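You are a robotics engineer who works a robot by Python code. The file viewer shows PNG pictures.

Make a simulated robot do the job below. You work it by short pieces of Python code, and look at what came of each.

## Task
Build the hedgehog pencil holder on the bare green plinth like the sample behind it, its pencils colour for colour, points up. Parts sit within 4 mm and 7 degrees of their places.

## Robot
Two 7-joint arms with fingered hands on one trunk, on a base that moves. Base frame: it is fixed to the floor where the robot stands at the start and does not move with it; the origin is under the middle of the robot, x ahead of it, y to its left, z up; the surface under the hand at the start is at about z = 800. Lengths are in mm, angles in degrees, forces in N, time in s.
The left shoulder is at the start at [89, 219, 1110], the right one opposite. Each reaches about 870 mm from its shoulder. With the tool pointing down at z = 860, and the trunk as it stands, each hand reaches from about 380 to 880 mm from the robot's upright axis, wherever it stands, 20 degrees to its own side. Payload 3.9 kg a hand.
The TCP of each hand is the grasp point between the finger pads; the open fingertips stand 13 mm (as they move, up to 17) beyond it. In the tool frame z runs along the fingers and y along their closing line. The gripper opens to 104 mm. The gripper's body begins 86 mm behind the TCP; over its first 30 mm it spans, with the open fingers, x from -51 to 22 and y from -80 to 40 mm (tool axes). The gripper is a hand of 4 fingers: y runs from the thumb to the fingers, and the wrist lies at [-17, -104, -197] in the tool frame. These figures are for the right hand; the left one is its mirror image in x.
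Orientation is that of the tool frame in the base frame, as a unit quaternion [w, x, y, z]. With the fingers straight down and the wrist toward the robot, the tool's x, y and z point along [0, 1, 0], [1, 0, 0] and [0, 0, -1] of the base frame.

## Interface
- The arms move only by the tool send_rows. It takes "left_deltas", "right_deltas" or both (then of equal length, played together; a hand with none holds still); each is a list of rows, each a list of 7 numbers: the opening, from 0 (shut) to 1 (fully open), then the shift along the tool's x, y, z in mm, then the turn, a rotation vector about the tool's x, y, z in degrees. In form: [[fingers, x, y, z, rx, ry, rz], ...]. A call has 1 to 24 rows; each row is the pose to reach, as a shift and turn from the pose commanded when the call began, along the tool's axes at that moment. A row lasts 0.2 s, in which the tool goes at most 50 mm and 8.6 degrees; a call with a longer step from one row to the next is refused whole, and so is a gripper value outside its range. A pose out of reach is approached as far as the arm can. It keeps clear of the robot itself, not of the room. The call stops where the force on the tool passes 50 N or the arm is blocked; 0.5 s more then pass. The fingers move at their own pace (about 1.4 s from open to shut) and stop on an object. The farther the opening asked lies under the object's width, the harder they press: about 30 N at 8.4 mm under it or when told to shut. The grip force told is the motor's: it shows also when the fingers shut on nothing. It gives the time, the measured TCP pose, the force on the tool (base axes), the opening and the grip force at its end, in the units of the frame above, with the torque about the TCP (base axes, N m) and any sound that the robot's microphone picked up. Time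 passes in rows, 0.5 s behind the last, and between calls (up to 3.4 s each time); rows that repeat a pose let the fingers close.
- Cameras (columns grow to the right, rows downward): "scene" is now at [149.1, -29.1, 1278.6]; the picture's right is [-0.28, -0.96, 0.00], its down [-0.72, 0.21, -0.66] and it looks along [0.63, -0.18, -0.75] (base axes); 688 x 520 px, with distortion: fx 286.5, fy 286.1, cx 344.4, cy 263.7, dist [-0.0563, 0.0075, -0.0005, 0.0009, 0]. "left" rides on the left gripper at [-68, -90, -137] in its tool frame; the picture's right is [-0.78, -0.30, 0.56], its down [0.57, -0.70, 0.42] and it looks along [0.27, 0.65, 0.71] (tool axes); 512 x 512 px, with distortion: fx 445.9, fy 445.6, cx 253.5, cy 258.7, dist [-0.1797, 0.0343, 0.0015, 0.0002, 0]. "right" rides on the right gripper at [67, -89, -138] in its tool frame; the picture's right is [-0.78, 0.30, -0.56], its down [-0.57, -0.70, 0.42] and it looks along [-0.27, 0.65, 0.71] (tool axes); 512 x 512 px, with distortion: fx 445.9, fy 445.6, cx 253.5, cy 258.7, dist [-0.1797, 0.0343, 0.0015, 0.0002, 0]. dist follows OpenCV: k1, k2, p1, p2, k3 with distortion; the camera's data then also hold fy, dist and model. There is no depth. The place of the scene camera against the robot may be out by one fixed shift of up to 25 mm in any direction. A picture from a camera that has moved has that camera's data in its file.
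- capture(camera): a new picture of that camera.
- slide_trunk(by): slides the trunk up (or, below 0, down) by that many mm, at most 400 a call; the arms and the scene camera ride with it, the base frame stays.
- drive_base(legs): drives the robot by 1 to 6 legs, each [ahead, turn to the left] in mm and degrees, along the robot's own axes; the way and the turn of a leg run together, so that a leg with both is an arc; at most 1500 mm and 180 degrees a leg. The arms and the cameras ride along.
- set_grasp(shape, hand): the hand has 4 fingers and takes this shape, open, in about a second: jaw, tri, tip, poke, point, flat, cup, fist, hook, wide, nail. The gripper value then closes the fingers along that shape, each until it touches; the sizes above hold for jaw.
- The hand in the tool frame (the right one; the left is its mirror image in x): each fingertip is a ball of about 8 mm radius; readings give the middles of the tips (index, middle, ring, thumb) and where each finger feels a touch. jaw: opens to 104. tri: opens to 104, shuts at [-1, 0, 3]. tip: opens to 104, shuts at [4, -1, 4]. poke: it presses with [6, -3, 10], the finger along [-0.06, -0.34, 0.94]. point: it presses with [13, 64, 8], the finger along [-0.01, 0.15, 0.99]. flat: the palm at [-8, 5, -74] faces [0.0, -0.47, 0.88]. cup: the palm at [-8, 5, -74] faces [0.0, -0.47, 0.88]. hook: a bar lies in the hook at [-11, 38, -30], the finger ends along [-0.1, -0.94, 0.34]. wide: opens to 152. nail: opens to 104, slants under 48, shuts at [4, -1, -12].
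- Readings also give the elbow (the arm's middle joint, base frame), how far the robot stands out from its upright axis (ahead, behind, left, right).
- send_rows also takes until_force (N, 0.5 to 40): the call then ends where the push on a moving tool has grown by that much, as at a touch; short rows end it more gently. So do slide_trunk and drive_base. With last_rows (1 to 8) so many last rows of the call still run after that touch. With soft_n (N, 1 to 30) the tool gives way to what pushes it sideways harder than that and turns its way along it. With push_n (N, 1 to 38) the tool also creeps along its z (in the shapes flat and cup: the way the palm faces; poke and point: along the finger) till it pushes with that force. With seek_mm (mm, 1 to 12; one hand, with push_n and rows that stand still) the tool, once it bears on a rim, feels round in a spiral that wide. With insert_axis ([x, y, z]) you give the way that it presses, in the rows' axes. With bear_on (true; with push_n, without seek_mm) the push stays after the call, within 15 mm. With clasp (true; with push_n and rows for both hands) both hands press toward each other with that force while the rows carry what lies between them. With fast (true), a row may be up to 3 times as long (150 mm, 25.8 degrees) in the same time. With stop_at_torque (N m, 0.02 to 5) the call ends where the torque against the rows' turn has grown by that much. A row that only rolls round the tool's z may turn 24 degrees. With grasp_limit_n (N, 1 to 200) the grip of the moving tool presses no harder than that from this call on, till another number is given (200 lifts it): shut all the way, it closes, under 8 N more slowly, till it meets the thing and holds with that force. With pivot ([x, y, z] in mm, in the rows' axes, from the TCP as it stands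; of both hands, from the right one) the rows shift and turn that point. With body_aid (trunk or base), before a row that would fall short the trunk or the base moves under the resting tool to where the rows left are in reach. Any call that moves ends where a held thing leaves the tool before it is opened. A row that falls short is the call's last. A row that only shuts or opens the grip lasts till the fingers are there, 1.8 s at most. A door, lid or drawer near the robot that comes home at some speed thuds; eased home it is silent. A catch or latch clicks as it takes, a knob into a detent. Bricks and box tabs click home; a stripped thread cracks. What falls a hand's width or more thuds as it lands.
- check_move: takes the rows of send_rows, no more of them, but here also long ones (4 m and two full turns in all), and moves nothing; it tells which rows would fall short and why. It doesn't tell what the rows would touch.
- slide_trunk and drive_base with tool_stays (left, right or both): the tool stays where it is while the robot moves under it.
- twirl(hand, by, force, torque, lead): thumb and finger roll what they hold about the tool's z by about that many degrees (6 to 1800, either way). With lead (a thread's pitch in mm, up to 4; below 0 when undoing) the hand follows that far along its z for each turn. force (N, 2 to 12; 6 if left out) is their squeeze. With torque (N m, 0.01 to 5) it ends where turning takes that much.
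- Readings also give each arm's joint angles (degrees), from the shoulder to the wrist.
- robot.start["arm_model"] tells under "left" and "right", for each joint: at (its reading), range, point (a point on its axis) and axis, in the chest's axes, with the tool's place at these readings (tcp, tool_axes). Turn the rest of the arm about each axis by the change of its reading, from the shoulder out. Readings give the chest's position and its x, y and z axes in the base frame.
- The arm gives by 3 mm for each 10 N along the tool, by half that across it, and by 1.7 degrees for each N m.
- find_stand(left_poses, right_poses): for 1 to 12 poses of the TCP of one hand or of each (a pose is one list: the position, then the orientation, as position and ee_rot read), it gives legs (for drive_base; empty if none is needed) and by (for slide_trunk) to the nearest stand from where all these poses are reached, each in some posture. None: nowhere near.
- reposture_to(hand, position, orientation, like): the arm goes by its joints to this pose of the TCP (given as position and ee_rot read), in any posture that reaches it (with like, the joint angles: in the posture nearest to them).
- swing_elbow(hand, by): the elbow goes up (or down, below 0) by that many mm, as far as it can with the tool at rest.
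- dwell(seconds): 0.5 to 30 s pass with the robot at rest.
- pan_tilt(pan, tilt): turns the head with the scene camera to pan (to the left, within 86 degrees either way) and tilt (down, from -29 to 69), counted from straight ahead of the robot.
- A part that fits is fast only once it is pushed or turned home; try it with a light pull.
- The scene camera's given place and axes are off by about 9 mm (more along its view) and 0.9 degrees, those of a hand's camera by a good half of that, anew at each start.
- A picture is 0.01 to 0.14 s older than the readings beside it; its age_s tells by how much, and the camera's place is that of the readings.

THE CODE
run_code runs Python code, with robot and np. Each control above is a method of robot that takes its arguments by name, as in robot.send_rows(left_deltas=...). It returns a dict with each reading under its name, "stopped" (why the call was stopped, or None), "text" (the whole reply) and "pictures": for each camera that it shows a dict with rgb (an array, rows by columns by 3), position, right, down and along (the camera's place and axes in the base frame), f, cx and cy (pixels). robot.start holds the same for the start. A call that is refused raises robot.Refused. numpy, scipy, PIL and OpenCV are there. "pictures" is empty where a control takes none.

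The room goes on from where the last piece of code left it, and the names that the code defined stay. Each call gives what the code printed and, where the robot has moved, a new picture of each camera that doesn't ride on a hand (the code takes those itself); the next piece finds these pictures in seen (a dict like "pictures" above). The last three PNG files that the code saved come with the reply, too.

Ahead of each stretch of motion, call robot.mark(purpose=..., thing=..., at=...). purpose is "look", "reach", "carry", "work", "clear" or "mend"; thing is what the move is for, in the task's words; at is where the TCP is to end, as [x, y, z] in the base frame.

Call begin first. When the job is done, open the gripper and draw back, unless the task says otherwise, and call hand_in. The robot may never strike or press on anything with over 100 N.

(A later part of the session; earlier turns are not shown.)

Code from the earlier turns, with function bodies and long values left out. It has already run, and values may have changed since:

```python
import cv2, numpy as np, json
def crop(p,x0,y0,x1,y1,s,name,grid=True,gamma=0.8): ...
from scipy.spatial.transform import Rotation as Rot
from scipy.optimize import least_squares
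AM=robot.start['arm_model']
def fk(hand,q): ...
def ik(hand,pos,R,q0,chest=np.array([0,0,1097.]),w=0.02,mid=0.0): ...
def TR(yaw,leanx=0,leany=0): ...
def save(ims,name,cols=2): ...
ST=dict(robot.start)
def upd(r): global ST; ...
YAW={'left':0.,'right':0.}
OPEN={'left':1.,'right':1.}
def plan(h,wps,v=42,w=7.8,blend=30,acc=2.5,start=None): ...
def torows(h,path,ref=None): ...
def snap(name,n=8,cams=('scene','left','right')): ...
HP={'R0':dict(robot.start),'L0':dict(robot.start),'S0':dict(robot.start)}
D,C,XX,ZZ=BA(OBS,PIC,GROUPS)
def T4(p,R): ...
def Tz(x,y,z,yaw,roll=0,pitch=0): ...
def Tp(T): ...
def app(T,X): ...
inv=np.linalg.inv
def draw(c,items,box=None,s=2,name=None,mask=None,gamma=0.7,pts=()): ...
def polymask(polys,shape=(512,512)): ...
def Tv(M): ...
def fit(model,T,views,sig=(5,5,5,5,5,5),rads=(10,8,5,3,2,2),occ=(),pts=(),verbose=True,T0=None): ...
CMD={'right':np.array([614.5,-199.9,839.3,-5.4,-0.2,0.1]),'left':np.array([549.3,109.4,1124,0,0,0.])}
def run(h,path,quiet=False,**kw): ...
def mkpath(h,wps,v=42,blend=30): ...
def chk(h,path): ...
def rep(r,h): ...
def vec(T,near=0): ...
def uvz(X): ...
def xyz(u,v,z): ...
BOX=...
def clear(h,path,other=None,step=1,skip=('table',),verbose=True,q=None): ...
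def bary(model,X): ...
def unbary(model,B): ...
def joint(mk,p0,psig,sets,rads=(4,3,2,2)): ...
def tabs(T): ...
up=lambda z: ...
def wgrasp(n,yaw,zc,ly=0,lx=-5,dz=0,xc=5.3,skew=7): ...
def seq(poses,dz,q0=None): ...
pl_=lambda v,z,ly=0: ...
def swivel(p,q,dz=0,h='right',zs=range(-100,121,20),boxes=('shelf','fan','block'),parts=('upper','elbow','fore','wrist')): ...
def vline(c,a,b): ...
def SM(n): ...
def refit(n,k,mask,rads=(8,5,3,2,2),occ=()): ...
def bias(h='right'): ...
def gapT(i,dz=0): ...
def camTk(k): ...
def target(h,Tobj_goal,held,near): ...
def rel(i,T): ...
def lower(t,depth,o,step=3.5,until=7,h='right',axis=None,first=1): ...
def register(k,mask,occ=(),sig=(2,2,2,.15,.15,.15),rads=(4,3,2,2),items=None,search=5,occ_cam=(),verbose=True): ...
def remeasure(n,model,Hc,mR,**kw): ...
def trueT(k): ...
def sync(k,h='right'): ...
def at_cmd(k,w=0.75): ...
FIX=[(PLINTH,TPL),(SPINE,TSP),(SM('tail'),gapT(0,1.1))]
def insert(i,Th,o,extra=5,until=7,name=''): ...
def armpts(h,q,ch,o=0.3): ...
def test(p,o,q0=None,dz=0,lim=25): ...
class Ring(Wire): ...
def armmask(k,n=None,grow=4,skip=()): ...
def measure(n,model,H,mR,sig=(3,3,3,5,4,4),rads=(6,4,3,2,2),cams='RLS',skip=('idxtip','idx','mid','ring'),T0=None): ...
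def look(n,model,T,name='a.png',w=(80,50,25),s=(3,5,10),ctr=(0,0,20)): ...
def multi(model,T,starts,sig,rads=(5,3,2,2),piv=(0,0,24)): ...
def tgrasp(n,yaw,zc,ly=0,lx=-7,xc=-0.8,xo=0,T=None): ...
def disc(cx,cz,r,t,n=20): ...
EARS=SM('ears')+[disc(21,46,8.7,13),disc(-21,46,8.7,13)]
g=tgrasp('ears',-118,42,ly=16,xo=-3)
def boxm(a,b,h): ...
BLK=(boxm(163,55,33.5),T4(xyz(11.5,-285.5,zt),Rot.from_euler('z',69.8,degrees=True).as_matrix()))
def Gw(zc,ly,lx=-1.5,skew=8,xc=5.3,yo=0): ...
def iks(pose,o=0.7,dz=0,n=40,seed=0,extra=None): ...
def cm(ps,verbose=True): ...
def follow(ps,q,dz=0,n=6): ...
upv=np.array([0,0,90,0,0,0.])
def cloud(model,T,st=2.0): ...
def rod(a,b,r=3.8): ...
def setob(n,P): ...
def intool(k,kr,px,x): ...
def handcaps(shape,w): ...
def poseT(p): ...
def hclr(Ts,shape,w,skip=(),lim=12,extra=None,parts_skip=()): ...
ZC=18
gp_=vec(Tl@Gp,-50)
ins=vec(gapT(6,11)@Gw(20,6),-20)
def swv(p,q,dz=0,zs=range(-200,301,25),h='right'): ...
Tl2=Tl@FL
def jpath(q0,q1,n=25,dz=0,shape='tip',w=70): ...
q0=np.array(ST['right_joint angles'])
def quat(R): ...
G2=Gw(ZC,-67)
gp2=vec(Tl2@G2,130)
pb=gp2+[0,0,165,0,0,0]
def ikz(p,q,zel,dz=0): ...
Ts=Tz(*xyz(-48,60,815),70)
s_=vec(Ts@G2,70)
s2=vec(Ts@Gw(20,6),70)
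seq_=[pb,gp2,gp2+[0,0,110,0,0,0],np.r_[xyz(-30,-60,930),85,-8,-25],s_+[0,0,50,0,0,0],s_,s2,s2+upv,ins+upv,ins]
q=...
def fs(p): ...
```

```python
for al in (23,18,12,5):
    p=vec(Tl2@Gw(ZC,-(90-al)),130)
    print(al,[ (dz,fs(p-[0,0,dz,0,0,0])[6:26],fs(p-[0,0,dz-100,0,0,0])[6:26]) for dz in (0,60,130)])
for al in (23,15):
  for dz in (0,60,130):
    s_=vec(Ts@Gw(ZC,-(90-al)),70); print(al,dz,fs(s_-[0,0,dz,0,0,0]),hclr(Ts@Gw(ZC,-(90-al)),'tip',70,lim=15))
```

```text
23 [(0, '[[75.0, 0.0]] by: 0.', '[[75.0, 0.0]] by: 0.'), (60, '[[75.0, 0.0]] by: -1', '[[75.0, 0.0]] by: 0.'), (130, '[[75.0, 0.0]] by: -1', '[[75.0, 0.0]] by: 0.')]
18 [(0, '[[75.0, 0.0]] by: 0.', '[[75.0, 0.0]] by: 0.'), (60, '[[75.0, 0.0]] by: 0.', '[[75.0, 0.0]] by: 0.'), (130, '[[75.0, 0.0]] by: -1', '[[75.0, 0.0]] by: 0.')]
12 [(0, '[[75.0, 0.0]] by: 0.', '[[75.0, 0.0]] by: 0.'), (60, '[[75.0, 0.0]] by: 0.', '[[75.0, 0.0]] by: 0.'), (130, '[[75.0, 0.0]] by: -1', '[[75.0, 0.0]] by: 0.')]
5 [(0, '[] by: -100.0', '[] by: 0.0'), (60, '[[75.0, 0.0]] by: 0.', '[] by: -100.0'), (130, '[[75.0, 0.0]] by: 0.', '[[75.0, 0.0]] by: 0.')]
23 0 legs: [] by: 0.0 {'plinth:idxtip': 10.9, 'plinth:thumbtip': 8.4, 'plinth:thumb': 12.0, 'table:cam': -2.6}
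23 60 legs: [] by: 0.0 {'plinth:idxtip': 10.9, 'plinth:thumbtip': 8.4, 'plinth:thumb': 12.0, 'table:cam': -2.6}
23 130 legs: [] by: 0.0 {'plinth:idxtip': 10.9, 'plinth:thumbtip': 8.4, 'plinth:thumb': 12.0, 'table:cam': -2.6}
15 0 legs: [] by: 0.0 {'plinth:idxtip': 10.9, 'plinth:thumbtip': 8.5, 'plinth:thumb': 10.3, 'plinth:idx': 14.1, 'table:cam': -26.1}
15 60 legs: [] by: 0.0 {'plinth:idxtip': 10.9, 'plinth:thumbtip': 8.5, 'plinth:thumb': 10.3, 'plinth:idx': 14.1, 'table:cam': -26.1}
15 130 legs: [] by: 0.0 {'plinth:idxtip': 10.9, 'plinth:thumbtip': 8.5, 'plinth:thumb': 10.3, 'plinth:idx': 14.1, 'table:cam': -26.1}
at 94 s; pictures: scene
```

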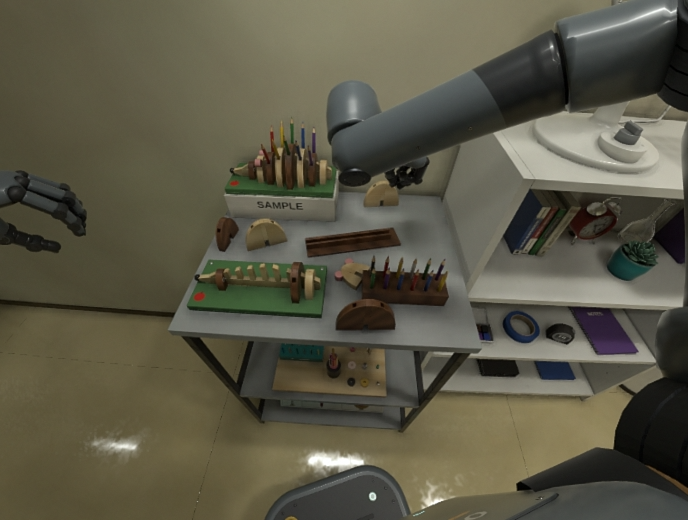

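```python
def cmt(ps): return robot.check_move(right_deltas=torows('right',[np.r_[p[:6],.5] for p in ps],CMD['right']))['text'].rsplit('\n',1)[0]
print(cmt([[580,-220,980,-30,-7,5],[540,-180,960,50,-5,10],gp2+upv,gp2]))
print(cmt([gp2]))
print(fs(g), fs(gp_))
for mid in ([600,-250,1000,-20,-20,-10],[620,-250,950,-20,20,0],[650,-280,930,-10,-10,30],[560,-330,960,0,-30,0],[560,-150,1000,10,-30,-10]):
    print(mid,cmt([mid,[560,-200,980,60,-5,10],gp2+upv,gp2])[:150])
```

```text
right hand would fall short: row 3, 4 (row 3: joint 6, 7 at its end (1 is at the shoulder); short by 39.0 mm and 153.0 degrees; another posture of the arm reaches the last pose; with body_aid the robot looks for a place from which the rows are in reach)
right hand would fall short: row 1 (row 1: joint 3, 7 at its end (1 is at the shoulder); short by 174.0 mm and 116.0 degrees; another posture of the arm reaches the last pose; with body_aid the robot looks for a place from which the rows are in reach)
legs: [[75.0, 0.0]] by: 0.0 legs: [] by: 0.0
[600, -250, 1000, -20, -20, -10] right hand would fall short: row 3, 4 (row 3: joint 6, 7 at its end (1 is at the shoulder); short by 53.0 mm and 151.0 degrees; another posture of the
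[620, -250, 950, -20, 20, 0] right hand would fall short: row 3, 4 (row 3: joint 6, 7 at its end (1 is at the shoulder); short by 53.0 mm and 151.0 degrees; another posture of the
[650, -280, 930, -10, -10, 30] right hand would fall short: row 3, 4 (row 3: joint 6, 7 at its end (1 is at the shoulder); short by 53.0 mm and 151.0 degrees; another posture of the
[560, -330, 960, 0, -30, 0] right hand would fall short: row 3, 4 (row 3: joint 6, 7 at its end (1 is at the shoulder); short by 53.0 mm and 151.0 degrees; another posture of the
[560, -150, 1000, 10, -30, -10] right hand would fall short: row 3, 4 (row 3: joint 6, 7 at its end (1 is at the shoulder); short by 53.0 mm and 151.0 degrees; another posture of the
at 94 s; pictures: scene
```

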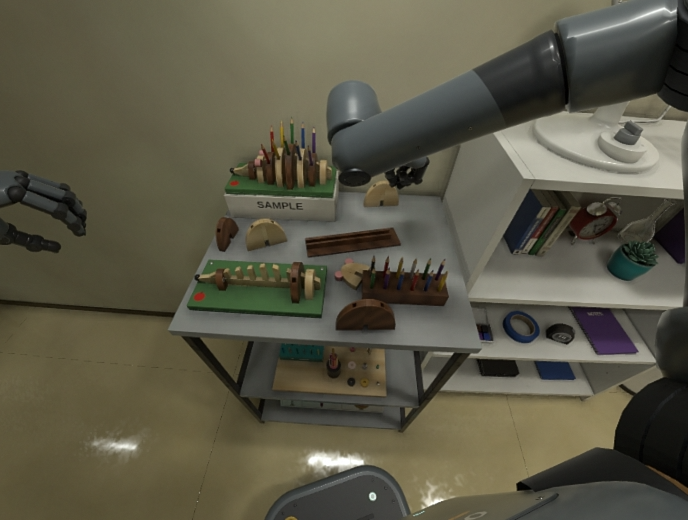

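```python
pb=np.r_[gp2[:2],gp2[2]+145,121,2,20]
q,e,el=ikz(pb,np.array([84,50,-76,75,134,-105,-70.]),1125); print(q.round(),e,el); jpath(np.array(ST['right_joint angles']),q)
robot.mark(purpose='mend',thing='ears slice',at=pb[:3].tolist())
r=upd(robot.set_grasp(shape='tip',hand='right')); OPEN['right']=1.0
r=upd(robot.reposture_to(hand='right',position=pb[:3].tolist(),orientation=quat(TR(*pb[3:6])),like=q.tolist())); YAW['right']=121; rep(r,'right'); CMD['right']=pb.copy()
print(ST['right_joint angles'],ST['right_elbow'])
snap(40); draw(C['R40'],[(EARS,Tl2),BLK]+FIX,None,2,'a.png',gamma=0.6)
```

```text
[  79.   54.  -61.   81.  130. -105.  -63.] 4.3117776026643726e-13 [ 333.9 -375.6 1125. ]
{'shelf': (61, 'elbow', np.float64(1.0)), 'fan': (67, 'upper', np.float64(1.0)), 'spen': (75, 'cam', np.float64(0.12)), 'block': (35, 'idxtip', np.float64(0.67))}
[[192, -265, 950], [161, -246, 931], [127, -231, 923], [96, -220, 924], [71, -213, 931], [57, -210, 941], [50, -206, 947], [49, -198, 950], [50, -185, 952]]
t 99.6 stop: None | right [514.15, -157.54, 951.79, 120.97, 2.02, 20.14] F [0.1, -0.2, 0.1] T [0.02, 0.0, -0.01] open 103.2 grip 0.0 {}
[80.2, 54.8, -63.5, 81.1, 131.6, -104.8, -63.8] [334.8, -377.7, 1129.1]
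at 100 s; pictures: scene, a.png
```

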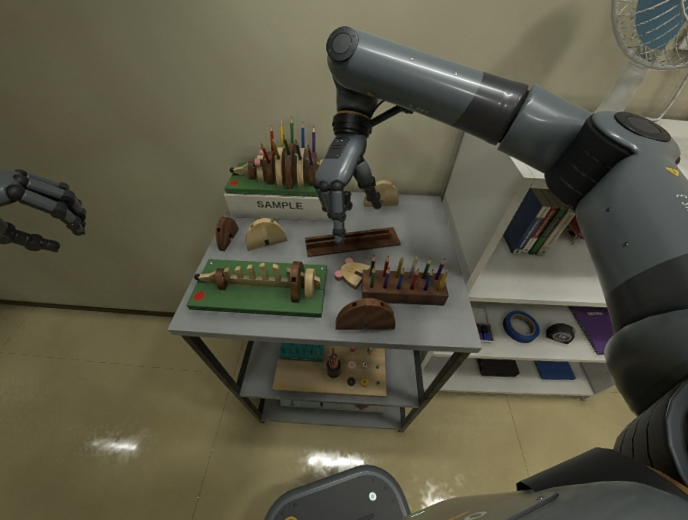

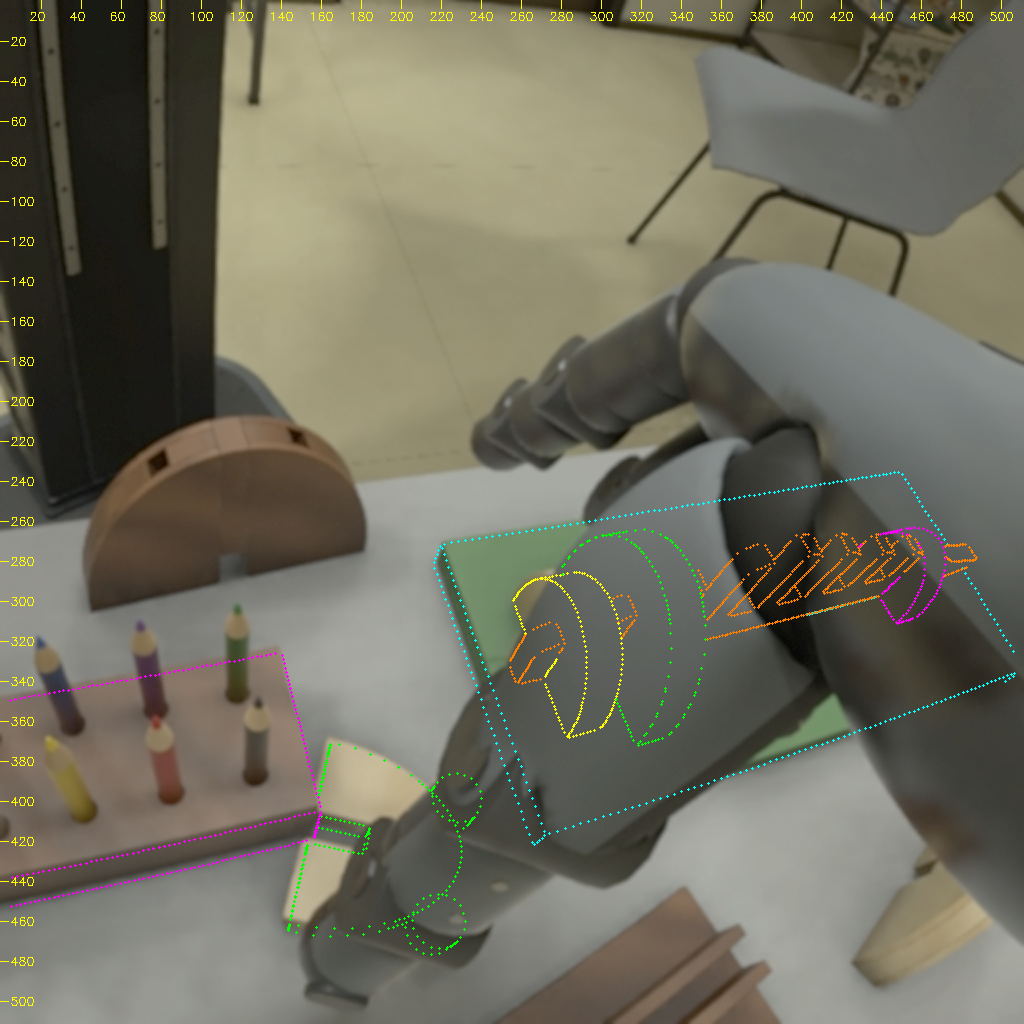

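```python
HMO2=polymask([[(232,220),(255,188),(285,165),(335,145),(350,125),(400,128),(511,170),(511,470),(470,445),(412,350),(345,420),(315,446),(275,440),(245,470),(235,486),(205,484),(185,506),(150,500),(147,468),(165,440),(185,405),(212,390),(222,362),(250,330),(272,285),(290,255),(295,228),(250,238)]])
Tn=fit(EARS,Tl2,[(C['R40'],HMO2)],sig=(3,1.5,3,.2,3,.2),rads=(5,3,2,2),occ=[BLK])
draw(C['R40'],[(EARS,Tn),BLK],(120,350,260,490),6,'a.png',HMO2,gamma=0.8); print(Tp(Tl2),Tp(Tn))
Ts=Tz(*xyz(-48,60,815),70); s_=vec(Ts@G2,70); s2=vec(Ts@Gw(20,6),70)
seq_=[gp2,gp2+[0,0,110,0,0,0],np.r_[xyz(-30,-60,930),85,-8,-25],s_+[0,0,50,0,0,0],s_,s2,s2+upv,ins+upv,ins]
print(cmt(seq_))
pl=plan('right',[np.r_[p,.5] for p in seq_],start=CMD['right'],blend=30); print(len(pl)); chk('right',pl)
```

```text
fit [495.14, -175.14, 806.97, 132.38, 90.0, 0.01] n [71] med px 0.12 sd [0.44, 1.33, 0.18, 0.2, 0.48, 0.2]
[497.52, -174.83, 806.79, 133.37, 90.01, -0.0] [495.14, -175.14, 806.97, 132.38, 90.0, 0.01]
every row is in reach
47
47 rows: every row is in reach
at 100 s; pictures: scene, a.png
```

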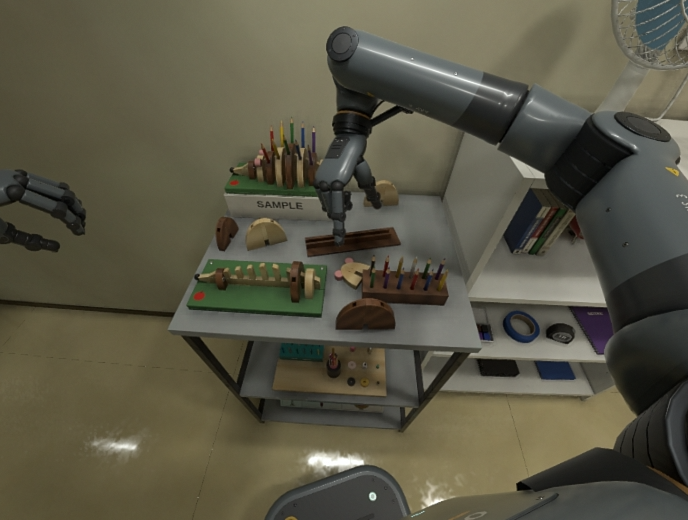

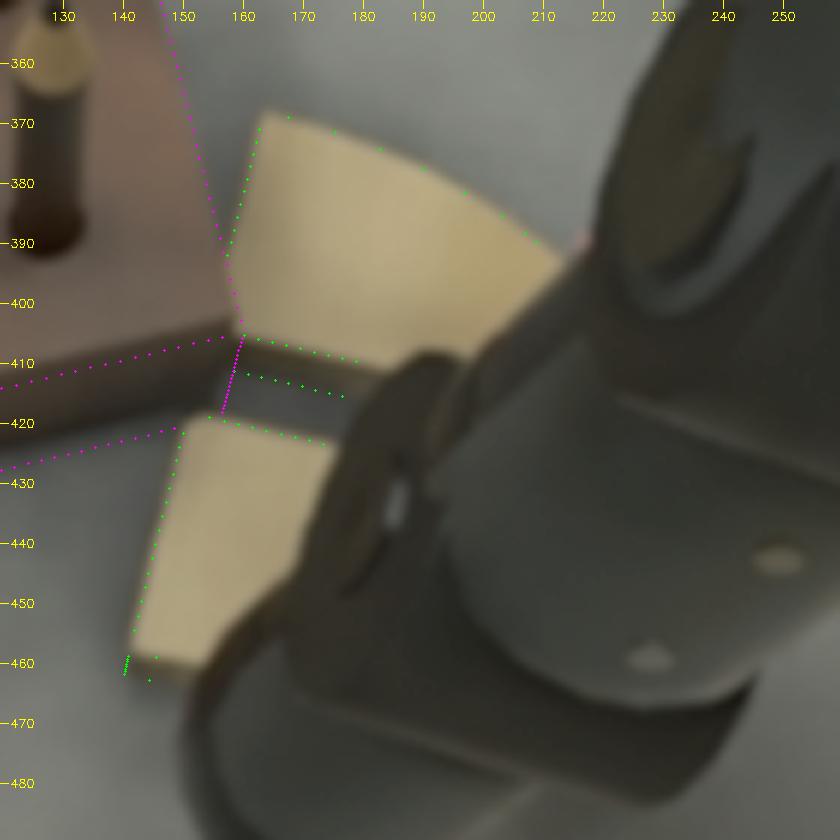

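```python
Tl2=Tn; sync('R40'); ZC=16; G2=Gw(ZC,-67,lx=-1.2,xc=4.6); gp2=vec(Tl2@G2,125); print(gp2)
p=mkpath('right',[np.r_[gp2+[0,0,60,0,0,0],0.72],np.r_[gp2+[0,0,22,0,0,0],0.70,20]],blend=20)
print(hclr([poseT(x) for x in p],'tip',80,lim=20)); _=clear('right',p)
robot.mark(purpose='mend',thing='ears slice',at=gp2[:3].tolist())
r=run('right',p); print(ST['right_fingertips'],ST['right_joint angles'])
snap(41); draw(C['R41'],[(EARS,Tl2),BLK]+FIX,None,2,'a.png',gamma=0.6); crop(C['S41']['rgb'],300,210,420,320,8,'b.png',gamma=0.6)
```

```text
sync [-1.37, 1.41, -0.69, -0.03, 0.02, 0.14]
[ 511.4 -161.3  807.9  123.7    2.2   22.9]
{}
right ik err 0.0 q [ 76.5  48.8 -76.7  76.3 128.1 -96.6 -74.7] elbow [ 345.4 -355.7 1096.1] {'shelf': (35, 'elbow', 5), 'fan': (69, 'upper', 0), 'shog': (52, 'flange', 5), 'spen': (64, 'flange', 5), 'block': (35, 'idxtip', 5)}
t 101.2 stop: None | right [511.37, -160.65, 830.71, 123.53, 2.19, 22.92] F [0.1, -0.1, 0.4] T [0.03, 0.0, 0.03] open 72.3 grip 0.1 {}
   err [-0.02, 0.61, 0.78, -0.16, -0.01, -0.01]
[[10.3, 40.3, 5.0], [-11.7, -2.8, -47.3], [-30.5, -6.9, -54.6], [0.1, -41.1, 3.1]] [71.5, 48.0, -68.7, 76.9, 123.0, -99.9, -72.1]
at 101 s; pictures: scene, a.png, b.png
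```

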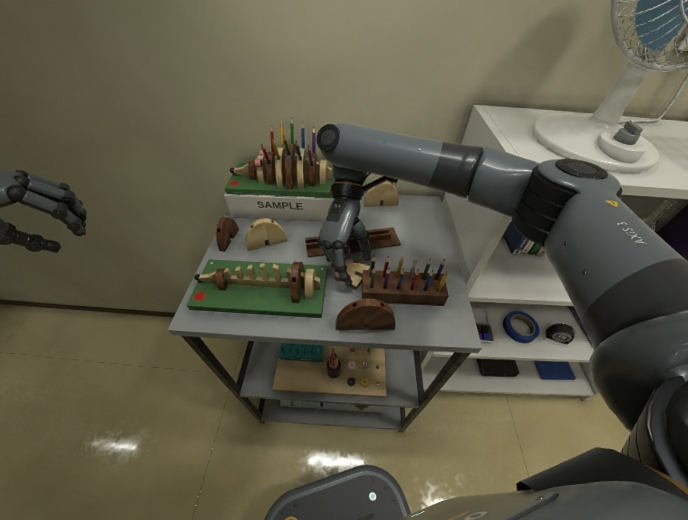

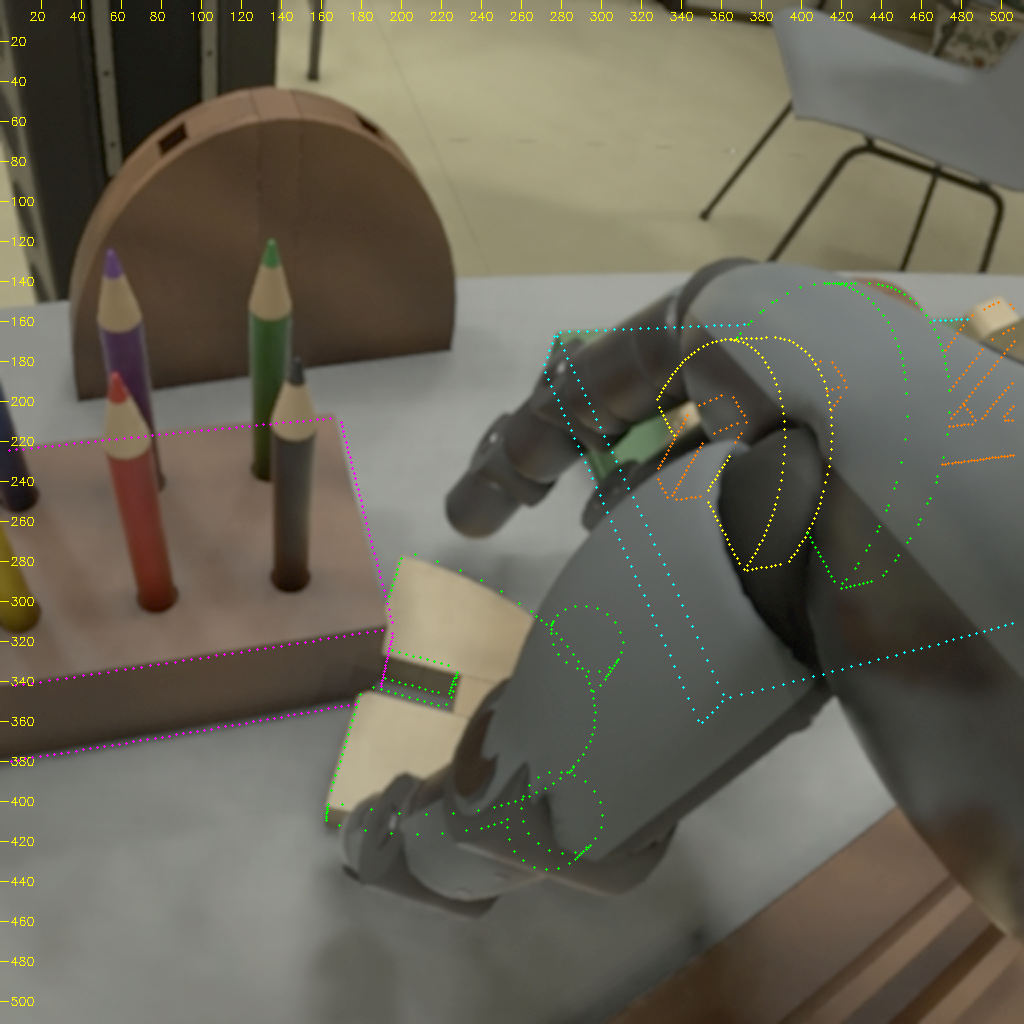

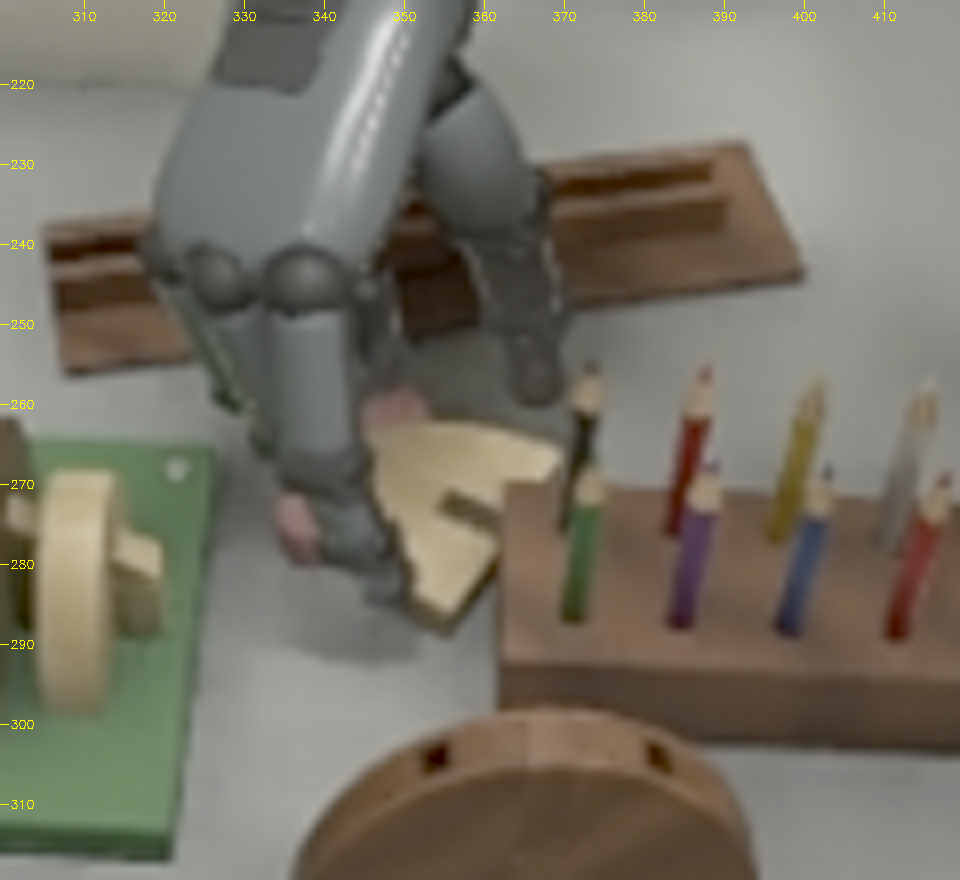

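```python
HM70=polymask([[(218,252),(232,220),(255,195),(285,165),(335,145),(350,125),(400,128),(511,170),(511,470),(470,445),(412,350),(345,420),(315,450),(270,443),(240,462),(200,455),(168,440),(167,415),(195,384),(222,378),(232,352),(250,335),(268,295),(290,262),(288,240),(250,272),(225,270)]])
Tn=fit(EARS,Tl2,[(C['R41'],HM70)],sig=(3,2,3,.2,3,.2),rads=(5,3,2,2),occ=[BLK]); print(Tp(Tl2))
tips_=np.array(ST['right_fingertips']); print(app(inv(Tn)@trueT('R41'),tips_).round(1))
sync('R41'); Tl2=Tn
gp2=vec(Tl2@G2,125); print(gp2, app(inv(Tl2)@poseT(gp2),tips_).round(1))
r=run('right',[np.r_[gp2+[0,0,z,0,0,0],0.68] for z in (17,12,8,5,3,1.5,0,-1)],until_force=2.0)
snap(42,cams=('right','scene'))
Tn=fit(EARS,Tl2,[(C['R42'],HM70)],sig=(3,3,3,.2,3,.2),rads=(5,3,2,2),occ=[BLK]); tips_=np.array(ST['right_fingertips']); print(app(inv(Tn)@trueT('R42'),tips_).round(1))
draw(C['R42'],[(EARS,Tn)],(150,220,330,470),4,'a.png',gamma=0.7)
```

```text
fit [495.55, -175.87, 806.29, 132.34, 89.99, -0.02] n [68] med px 0.12 sd [0.57, 1.1, 0.12, 0.2, 0.29, 0.19]
[495.14, -175.14, 806.97, 132.38, 90.0, 0.01]
[[ 42.   22.4  16.2]
 [ -4.8  63.5  50.7]
 [-11.7  63.   70.1]
 [-40.   23.1  15. ]]
sync [-0.02, 0.61, 0.78, -0.16, -0.01, -0.01]
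[ 511.8 -162.   807.3  123.7    2.2   22.9] [[ 40.7  -1.   15.5]
 [ -6.1  40.   50.1]
 [-12.9  39.6  69.5]
 [-41.3  -0.4  14.5]]
t 103.0 stop: stopped in row 6 (right hand): the force on the tool changed by as much as was asked; the commanded pose now lies on the row's line, as far along as the tool got | right [513.74, -162.54, 810.38, 123.38, 2.43, 22.93] F [0.0, -0.8, 0.6] T [-0.03, -0.01, -0.07] open 72.6 grip 0.1 {'right_touch': [None, None, None, [-5.9, -48.1, 11.8]], 'stopped in row 6 (right hand)': "the force on the tool changed by as much as was asked; the commanded pose now lies on the row's line, as far along as the tool got"}
   err [0.0, 0.0, 0.0, 0.0, 0.0, 0.0]
fit [496.57, -176.25, 804.87, 132.24, 89.98, -0.04] n [65] med px 0.11 sd [0.54, 0.98, 0.13, 0.2, 0.28, 0.19]
[[ 40.9   3.9  16. ]
 [ -6.5  44.1  49.8]
 [-13.4  43.6  69.5]
 [-44.8   4.4  14.5]]
at 103 s; pictures: scene, a.png
```

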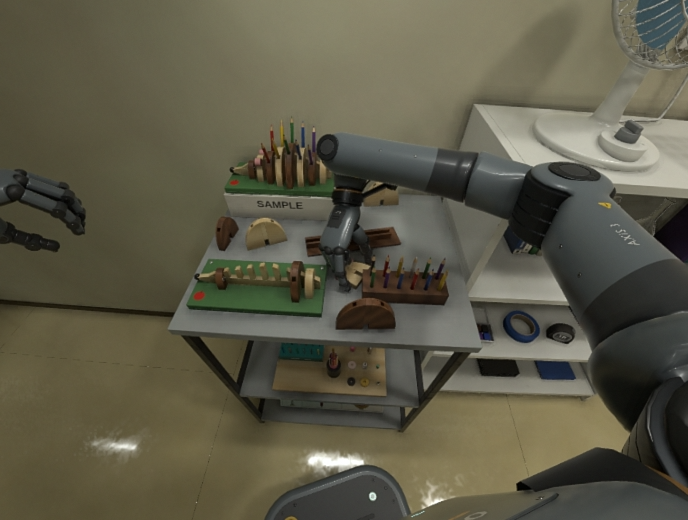

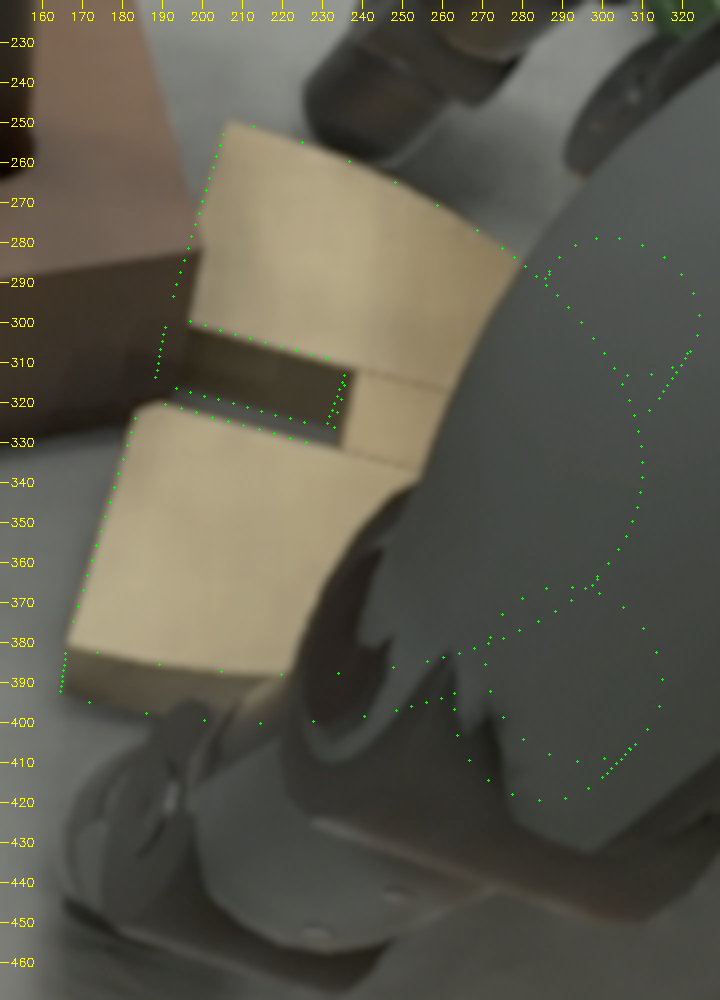

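```python
ims=[]
for k in ['R19','R20','R21','R22','R26','R27','R28','R31']:
    im=crop(C[k]['rgb'],130,200,330,460,2,'tmp.png',gamma=0.55); cv2.putText(im,k+' t=%s o=%s g=%s'%(HP[k]['t'],HP[k]['right_opening'],HP[k]['right_gripper_force']),(30,510),cv2.FONT_HERSHEY_SIMPLEX,0.55,(0,255,255),1); ims.append(im)
    print(k,HP[k]['t'],HP[k].get('right_touch'),HP[k]['right_fingertips'])
for k in ['R3','R4','R5','R6','R7','R8','R9','R12','R16']: print(k,HP[k]['t'],HP[k]['right_shape'],HP[k]['right_opening'],HP[k]['right_gripper_force'],HP[k].get('right_touch'))
save(ims,'a.png',4)
```

```text
R19 45.2 [[8.2, 6.2, 2.9], [-11.5, 5.0, 3.0], None, [-1.5, -4.0, 2.8]] [[9.9, 39.8, 3.9], [-11.7, -3.2, -44.2], [-29.6, -7.4, -54.6], [-0.3, -41.4, 3.4]]
R20 47.8 [[8.8, 23.9, 5.2], None, None, [0.3, -28.8, 4.5]] [[8.1, 29.1, 4.5], [-10.0, -1.8, -57.3], [-30.3, -5.1, -64.2], [-1.2, -34.7, 3.6]]
R21 50.1 [[9.4, 23.2, 5.0], None, None, [0.5, -28.8, 4.2]] [[8.1, 29.1, 4.5], [-10.0, -1.8, -57.3], [-30.3, -5.1, -64.2], [-0.3, -34.9, 3.3]]
R22 50.9 [[9.1, 23.9, 5.5], None, None, [1.0, -29.1, 4.2]] [[8.1, 29.1, 4.5], [-10.0, -1.8, -57.3], [-30.3, -5.1, -64.2], [-0.3, -34.9, 3.3]]
R26 60.3 [[8.9, 36.2, 5.0], None, None, [-1.0, -37.4, 4.3]] [[9.7, 40.6, 4.3], [-11.0, -2.7, -51.2], [-29.6, -7.8, -58.5], [-1.5, -42.2, 3.1]]
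R27 63.1 [[10.3, 35.7, 4.6], None, None, [0.3, -37.7, 3.7]] [[9.7, 40.6, 4.3], [-10.3, -2.9, -57.7], [-29.8, -4.3, -64.7], [-1.5, -42.2, 3.1]]
R28 66.6 [[9.3, 35.8, 5.0], None, None, [1.0, -38.8, 3.4]] [[9.7, 40.6, 4.3], [-10.3, -2.9, -57.7], [-29.8, -4.3, -64.7], [0.2, -43.4, 2.6]]
R31 76.3 [[8.1, 17.8, 4.8], None, None, [0.6, -19.4, 5.1]] [[8.9, 22.2, 3.5], [-10.6, -3.4, -51.5], [-30.5, -7.2, -59.1], [-1.2, -23.3, 3.0]]
R3 5.6 tri 26.4 0.0 [None, None, [-27.9, 4.5, -29.1], None]
R4 7.4 tri 4.4 30.1 [[7.7, 3.4, 2.4], [-8.6, 7.6, 12.0], None, [-1.3, -6.7, 3.2]]
R5 8.6 tri 4.0 30.0 [[7.4, 4.8, 3.6], [-11.0, 6.4, 10.8], None, [-1.8, -6.9, 4.2]]
R6 11.9 tri 20.4 0.1 [[6.9, 4.0, 3.2], [-10.9, 7.2, 12.2], None, [-0.8, -5.7, 3.7]]
R7 14.2 tri 3.8 29.5 [[8.0, 5.6, 3.5], [-10.7, 6.2, 2.8], None, [-1.0, -2.9, 2.7]]
R8 15.4 tri 3.8 30.0 [[8.0, 6.3, 3.3], [-10.7, 4.6, 2.9], None, [-0.3, -4.1, 3.5]]
R9 20.5 tri 3.8 30.3 [[8.5, 6.1, 2.4], [-11.4, 5.1, 3.3], None, [-1.1, -3.9, 2.8]]
R12 23.7 tri 4.2 30.4 [[8.2, 5.6, 3.3], [-10.5, 4.2, 2.2], None, [0.2, -4.1, 2.5]]
R16 29.6 tri 3.8 29.8 [[8.2, 6.2, 2.9], [-11.5, 5.0, 3.0], None, [-1.5, -4.0, 2.8]]
at 103 s; pictures: tmp.png, a.png
```

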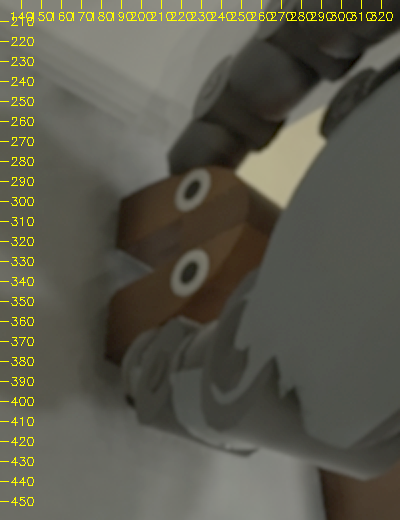

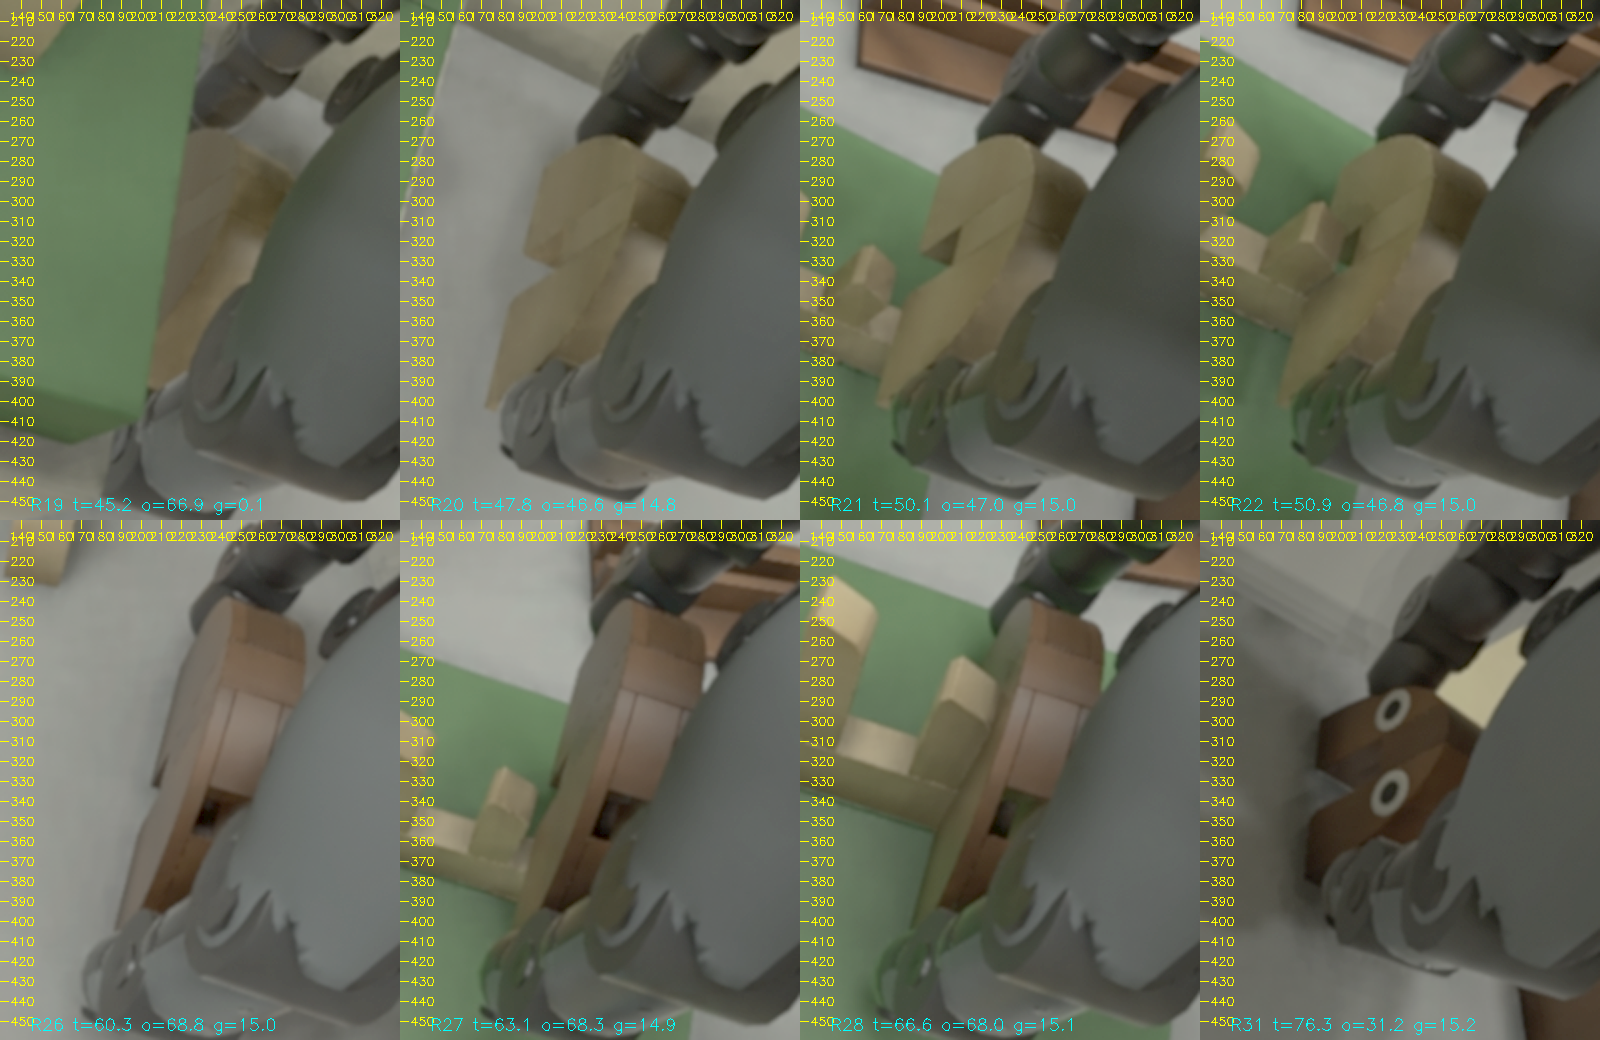

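```python
c0=CMD['right']+np.r_[Tn[:3,0]*1.6,0,0,0]+[0,0,-0.3,0,0,0]
r=run('right',[np.r_[c0,0.6],np.r_[c0,0.45],np.r_[c0,0.45],np.r_[c0,0.45]],grasp_limit_n=7); print(ST['right_fingertips'])
snap(43,cams=('right',))
T43=fit(EARS,Tn,[(C['R43'],HM70)],sig=(3,3,3,3,3,3),rads=(6,4,3,2,2),occ=[BLK]); 
tt=np.array([t for t in r['right_touch'] if t is not None]); print('touch in slice',app(inv(T43)@trueT('R43'),tt).round(1))
draw(C['R43'],[(EARS,T43)],(150,220,330,470),4,'a.png',gamma=0.7)
```

```text
t 104.5 stop: None | right [511.91, -161.96, 811.77, 123.36, 2.45, 22.88] F [0.0, -0.5, 2.5] T [-0.1, -0.05, -0.02] open 55.5 grip 6.9 {'right_mean force': [0.24, -0.58, 2.07], 'right_touch': [[10.4, 27.2, 4.1], None, None, [-1.6, -33.9, 5.7]]}
   err [-0.75, -0.61, 1.69, -0.02, 0.01, -0.06]
[[9.1, 34.0, 4.1], [-10.8, -2.5, -55.9], [-30.1, -5.5, -62.9], [0.2, -38.2, 3.4]]
fit [496.81, -175.8, 804.6, 133.24, 89.16, -0.46] n [63] med px 0.17 sd [0.8, 1.48, 0.19, 1.31, 0.31, 0.72]
touch in slice [[ 28.4   5.9  13.7]
 [-33.8   2.7  14.5]]
at 104 s; pictures: scene, a.png
```

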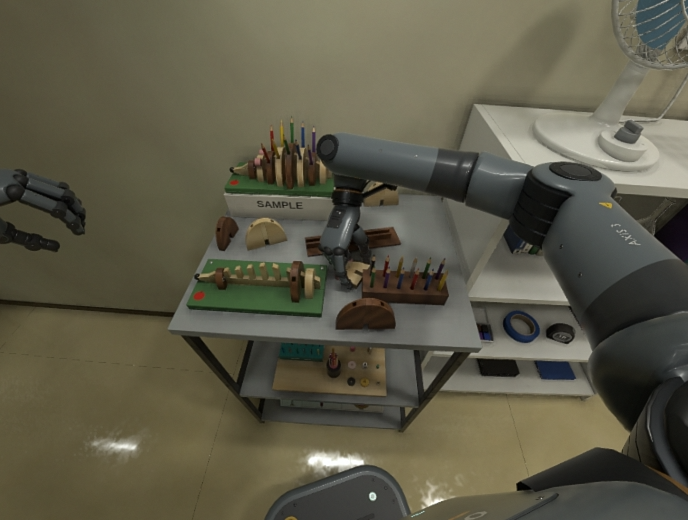

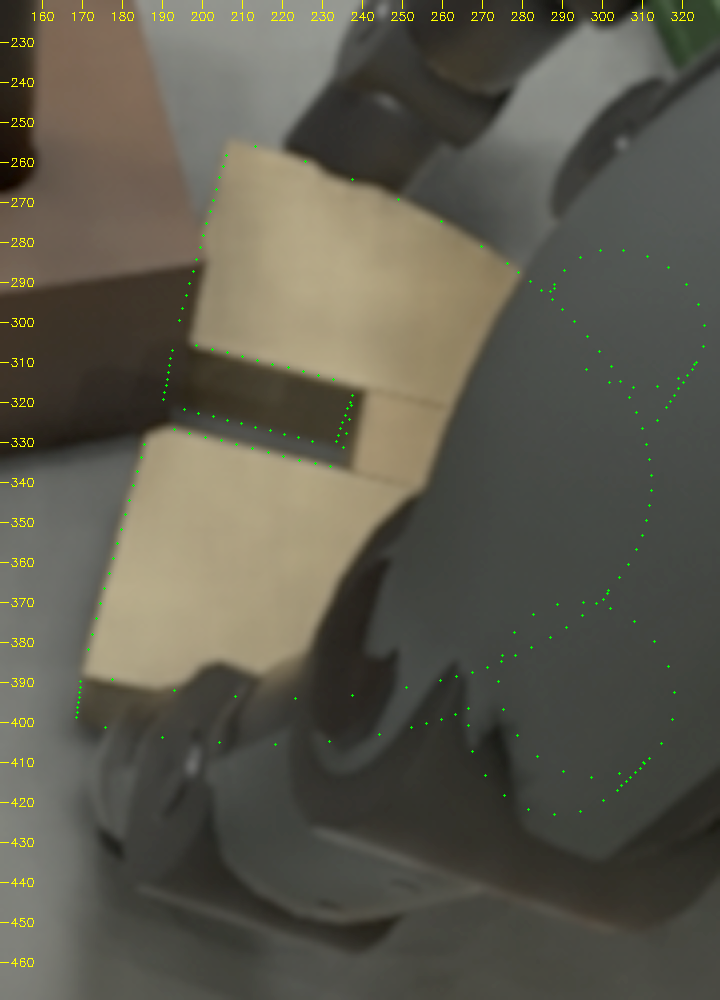

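```python
c0=CMD['right']+np.r_[Tn[:3,2]*1.0,0,0,0]
r=run('right',[np.r_[c0+[0,0,z,0,0,0],0.45] for z in (3,7,11)]); print(ST['right_fingertips'])
snap(44,cams=('right','scene'))
H43=inv(camTk('R43'))@T43
T44=fit(EARS,camTk('R44')@H43,[(C['R44'],HM70)],sig=(3,3,3,8,3,3),rads=(6,4,3,2,2),occ=[BLK]); H44=inv(camTk('R44'))@T44; print(Tv(inv(H43)@H44).round(2))
save([draw(C['R43'],[(EARS,T43)],(150,220,330,470),4,None,gamma=0.7),draw(C['R44'],[(EARS,camTk('R44')@H43)],(150,220,330,470),4,None,gamma=0.7)],'a.png')
```

```text
t 105.6 stop: None | right [512.31, -160.69, 821.5, 123.58, 2.23, 22.66] F [-0.3, 0.3, -0.9] T [-0.01, -0.01, -0.01] open 55.4 grip 6.7 {'right_touch': [[10.4, 27.5, 3.6], None, None, [1.1, -30.1, 2.3]]}
   err [-1.09, -0.01, 0.41, 0.2, -0.2, -0.27]
[[9.1, 34.0, 4.1], [-10.4, -2.5, -57.1], [-30.6, -3.5, -63.7], [-0.5, -37.2, 3.0]]
fit [497.41, -174.52, 814.1, 133.9, 89.47, -0.42] n [73] med px 0.23 sd [0.77, 1.48, 0.15, 1.28, 0.26, 0.72]
[-0.1 -0.1  0.1  0.6  0.5 -0.2]
at 106 s; pictures: scene, a.png
```

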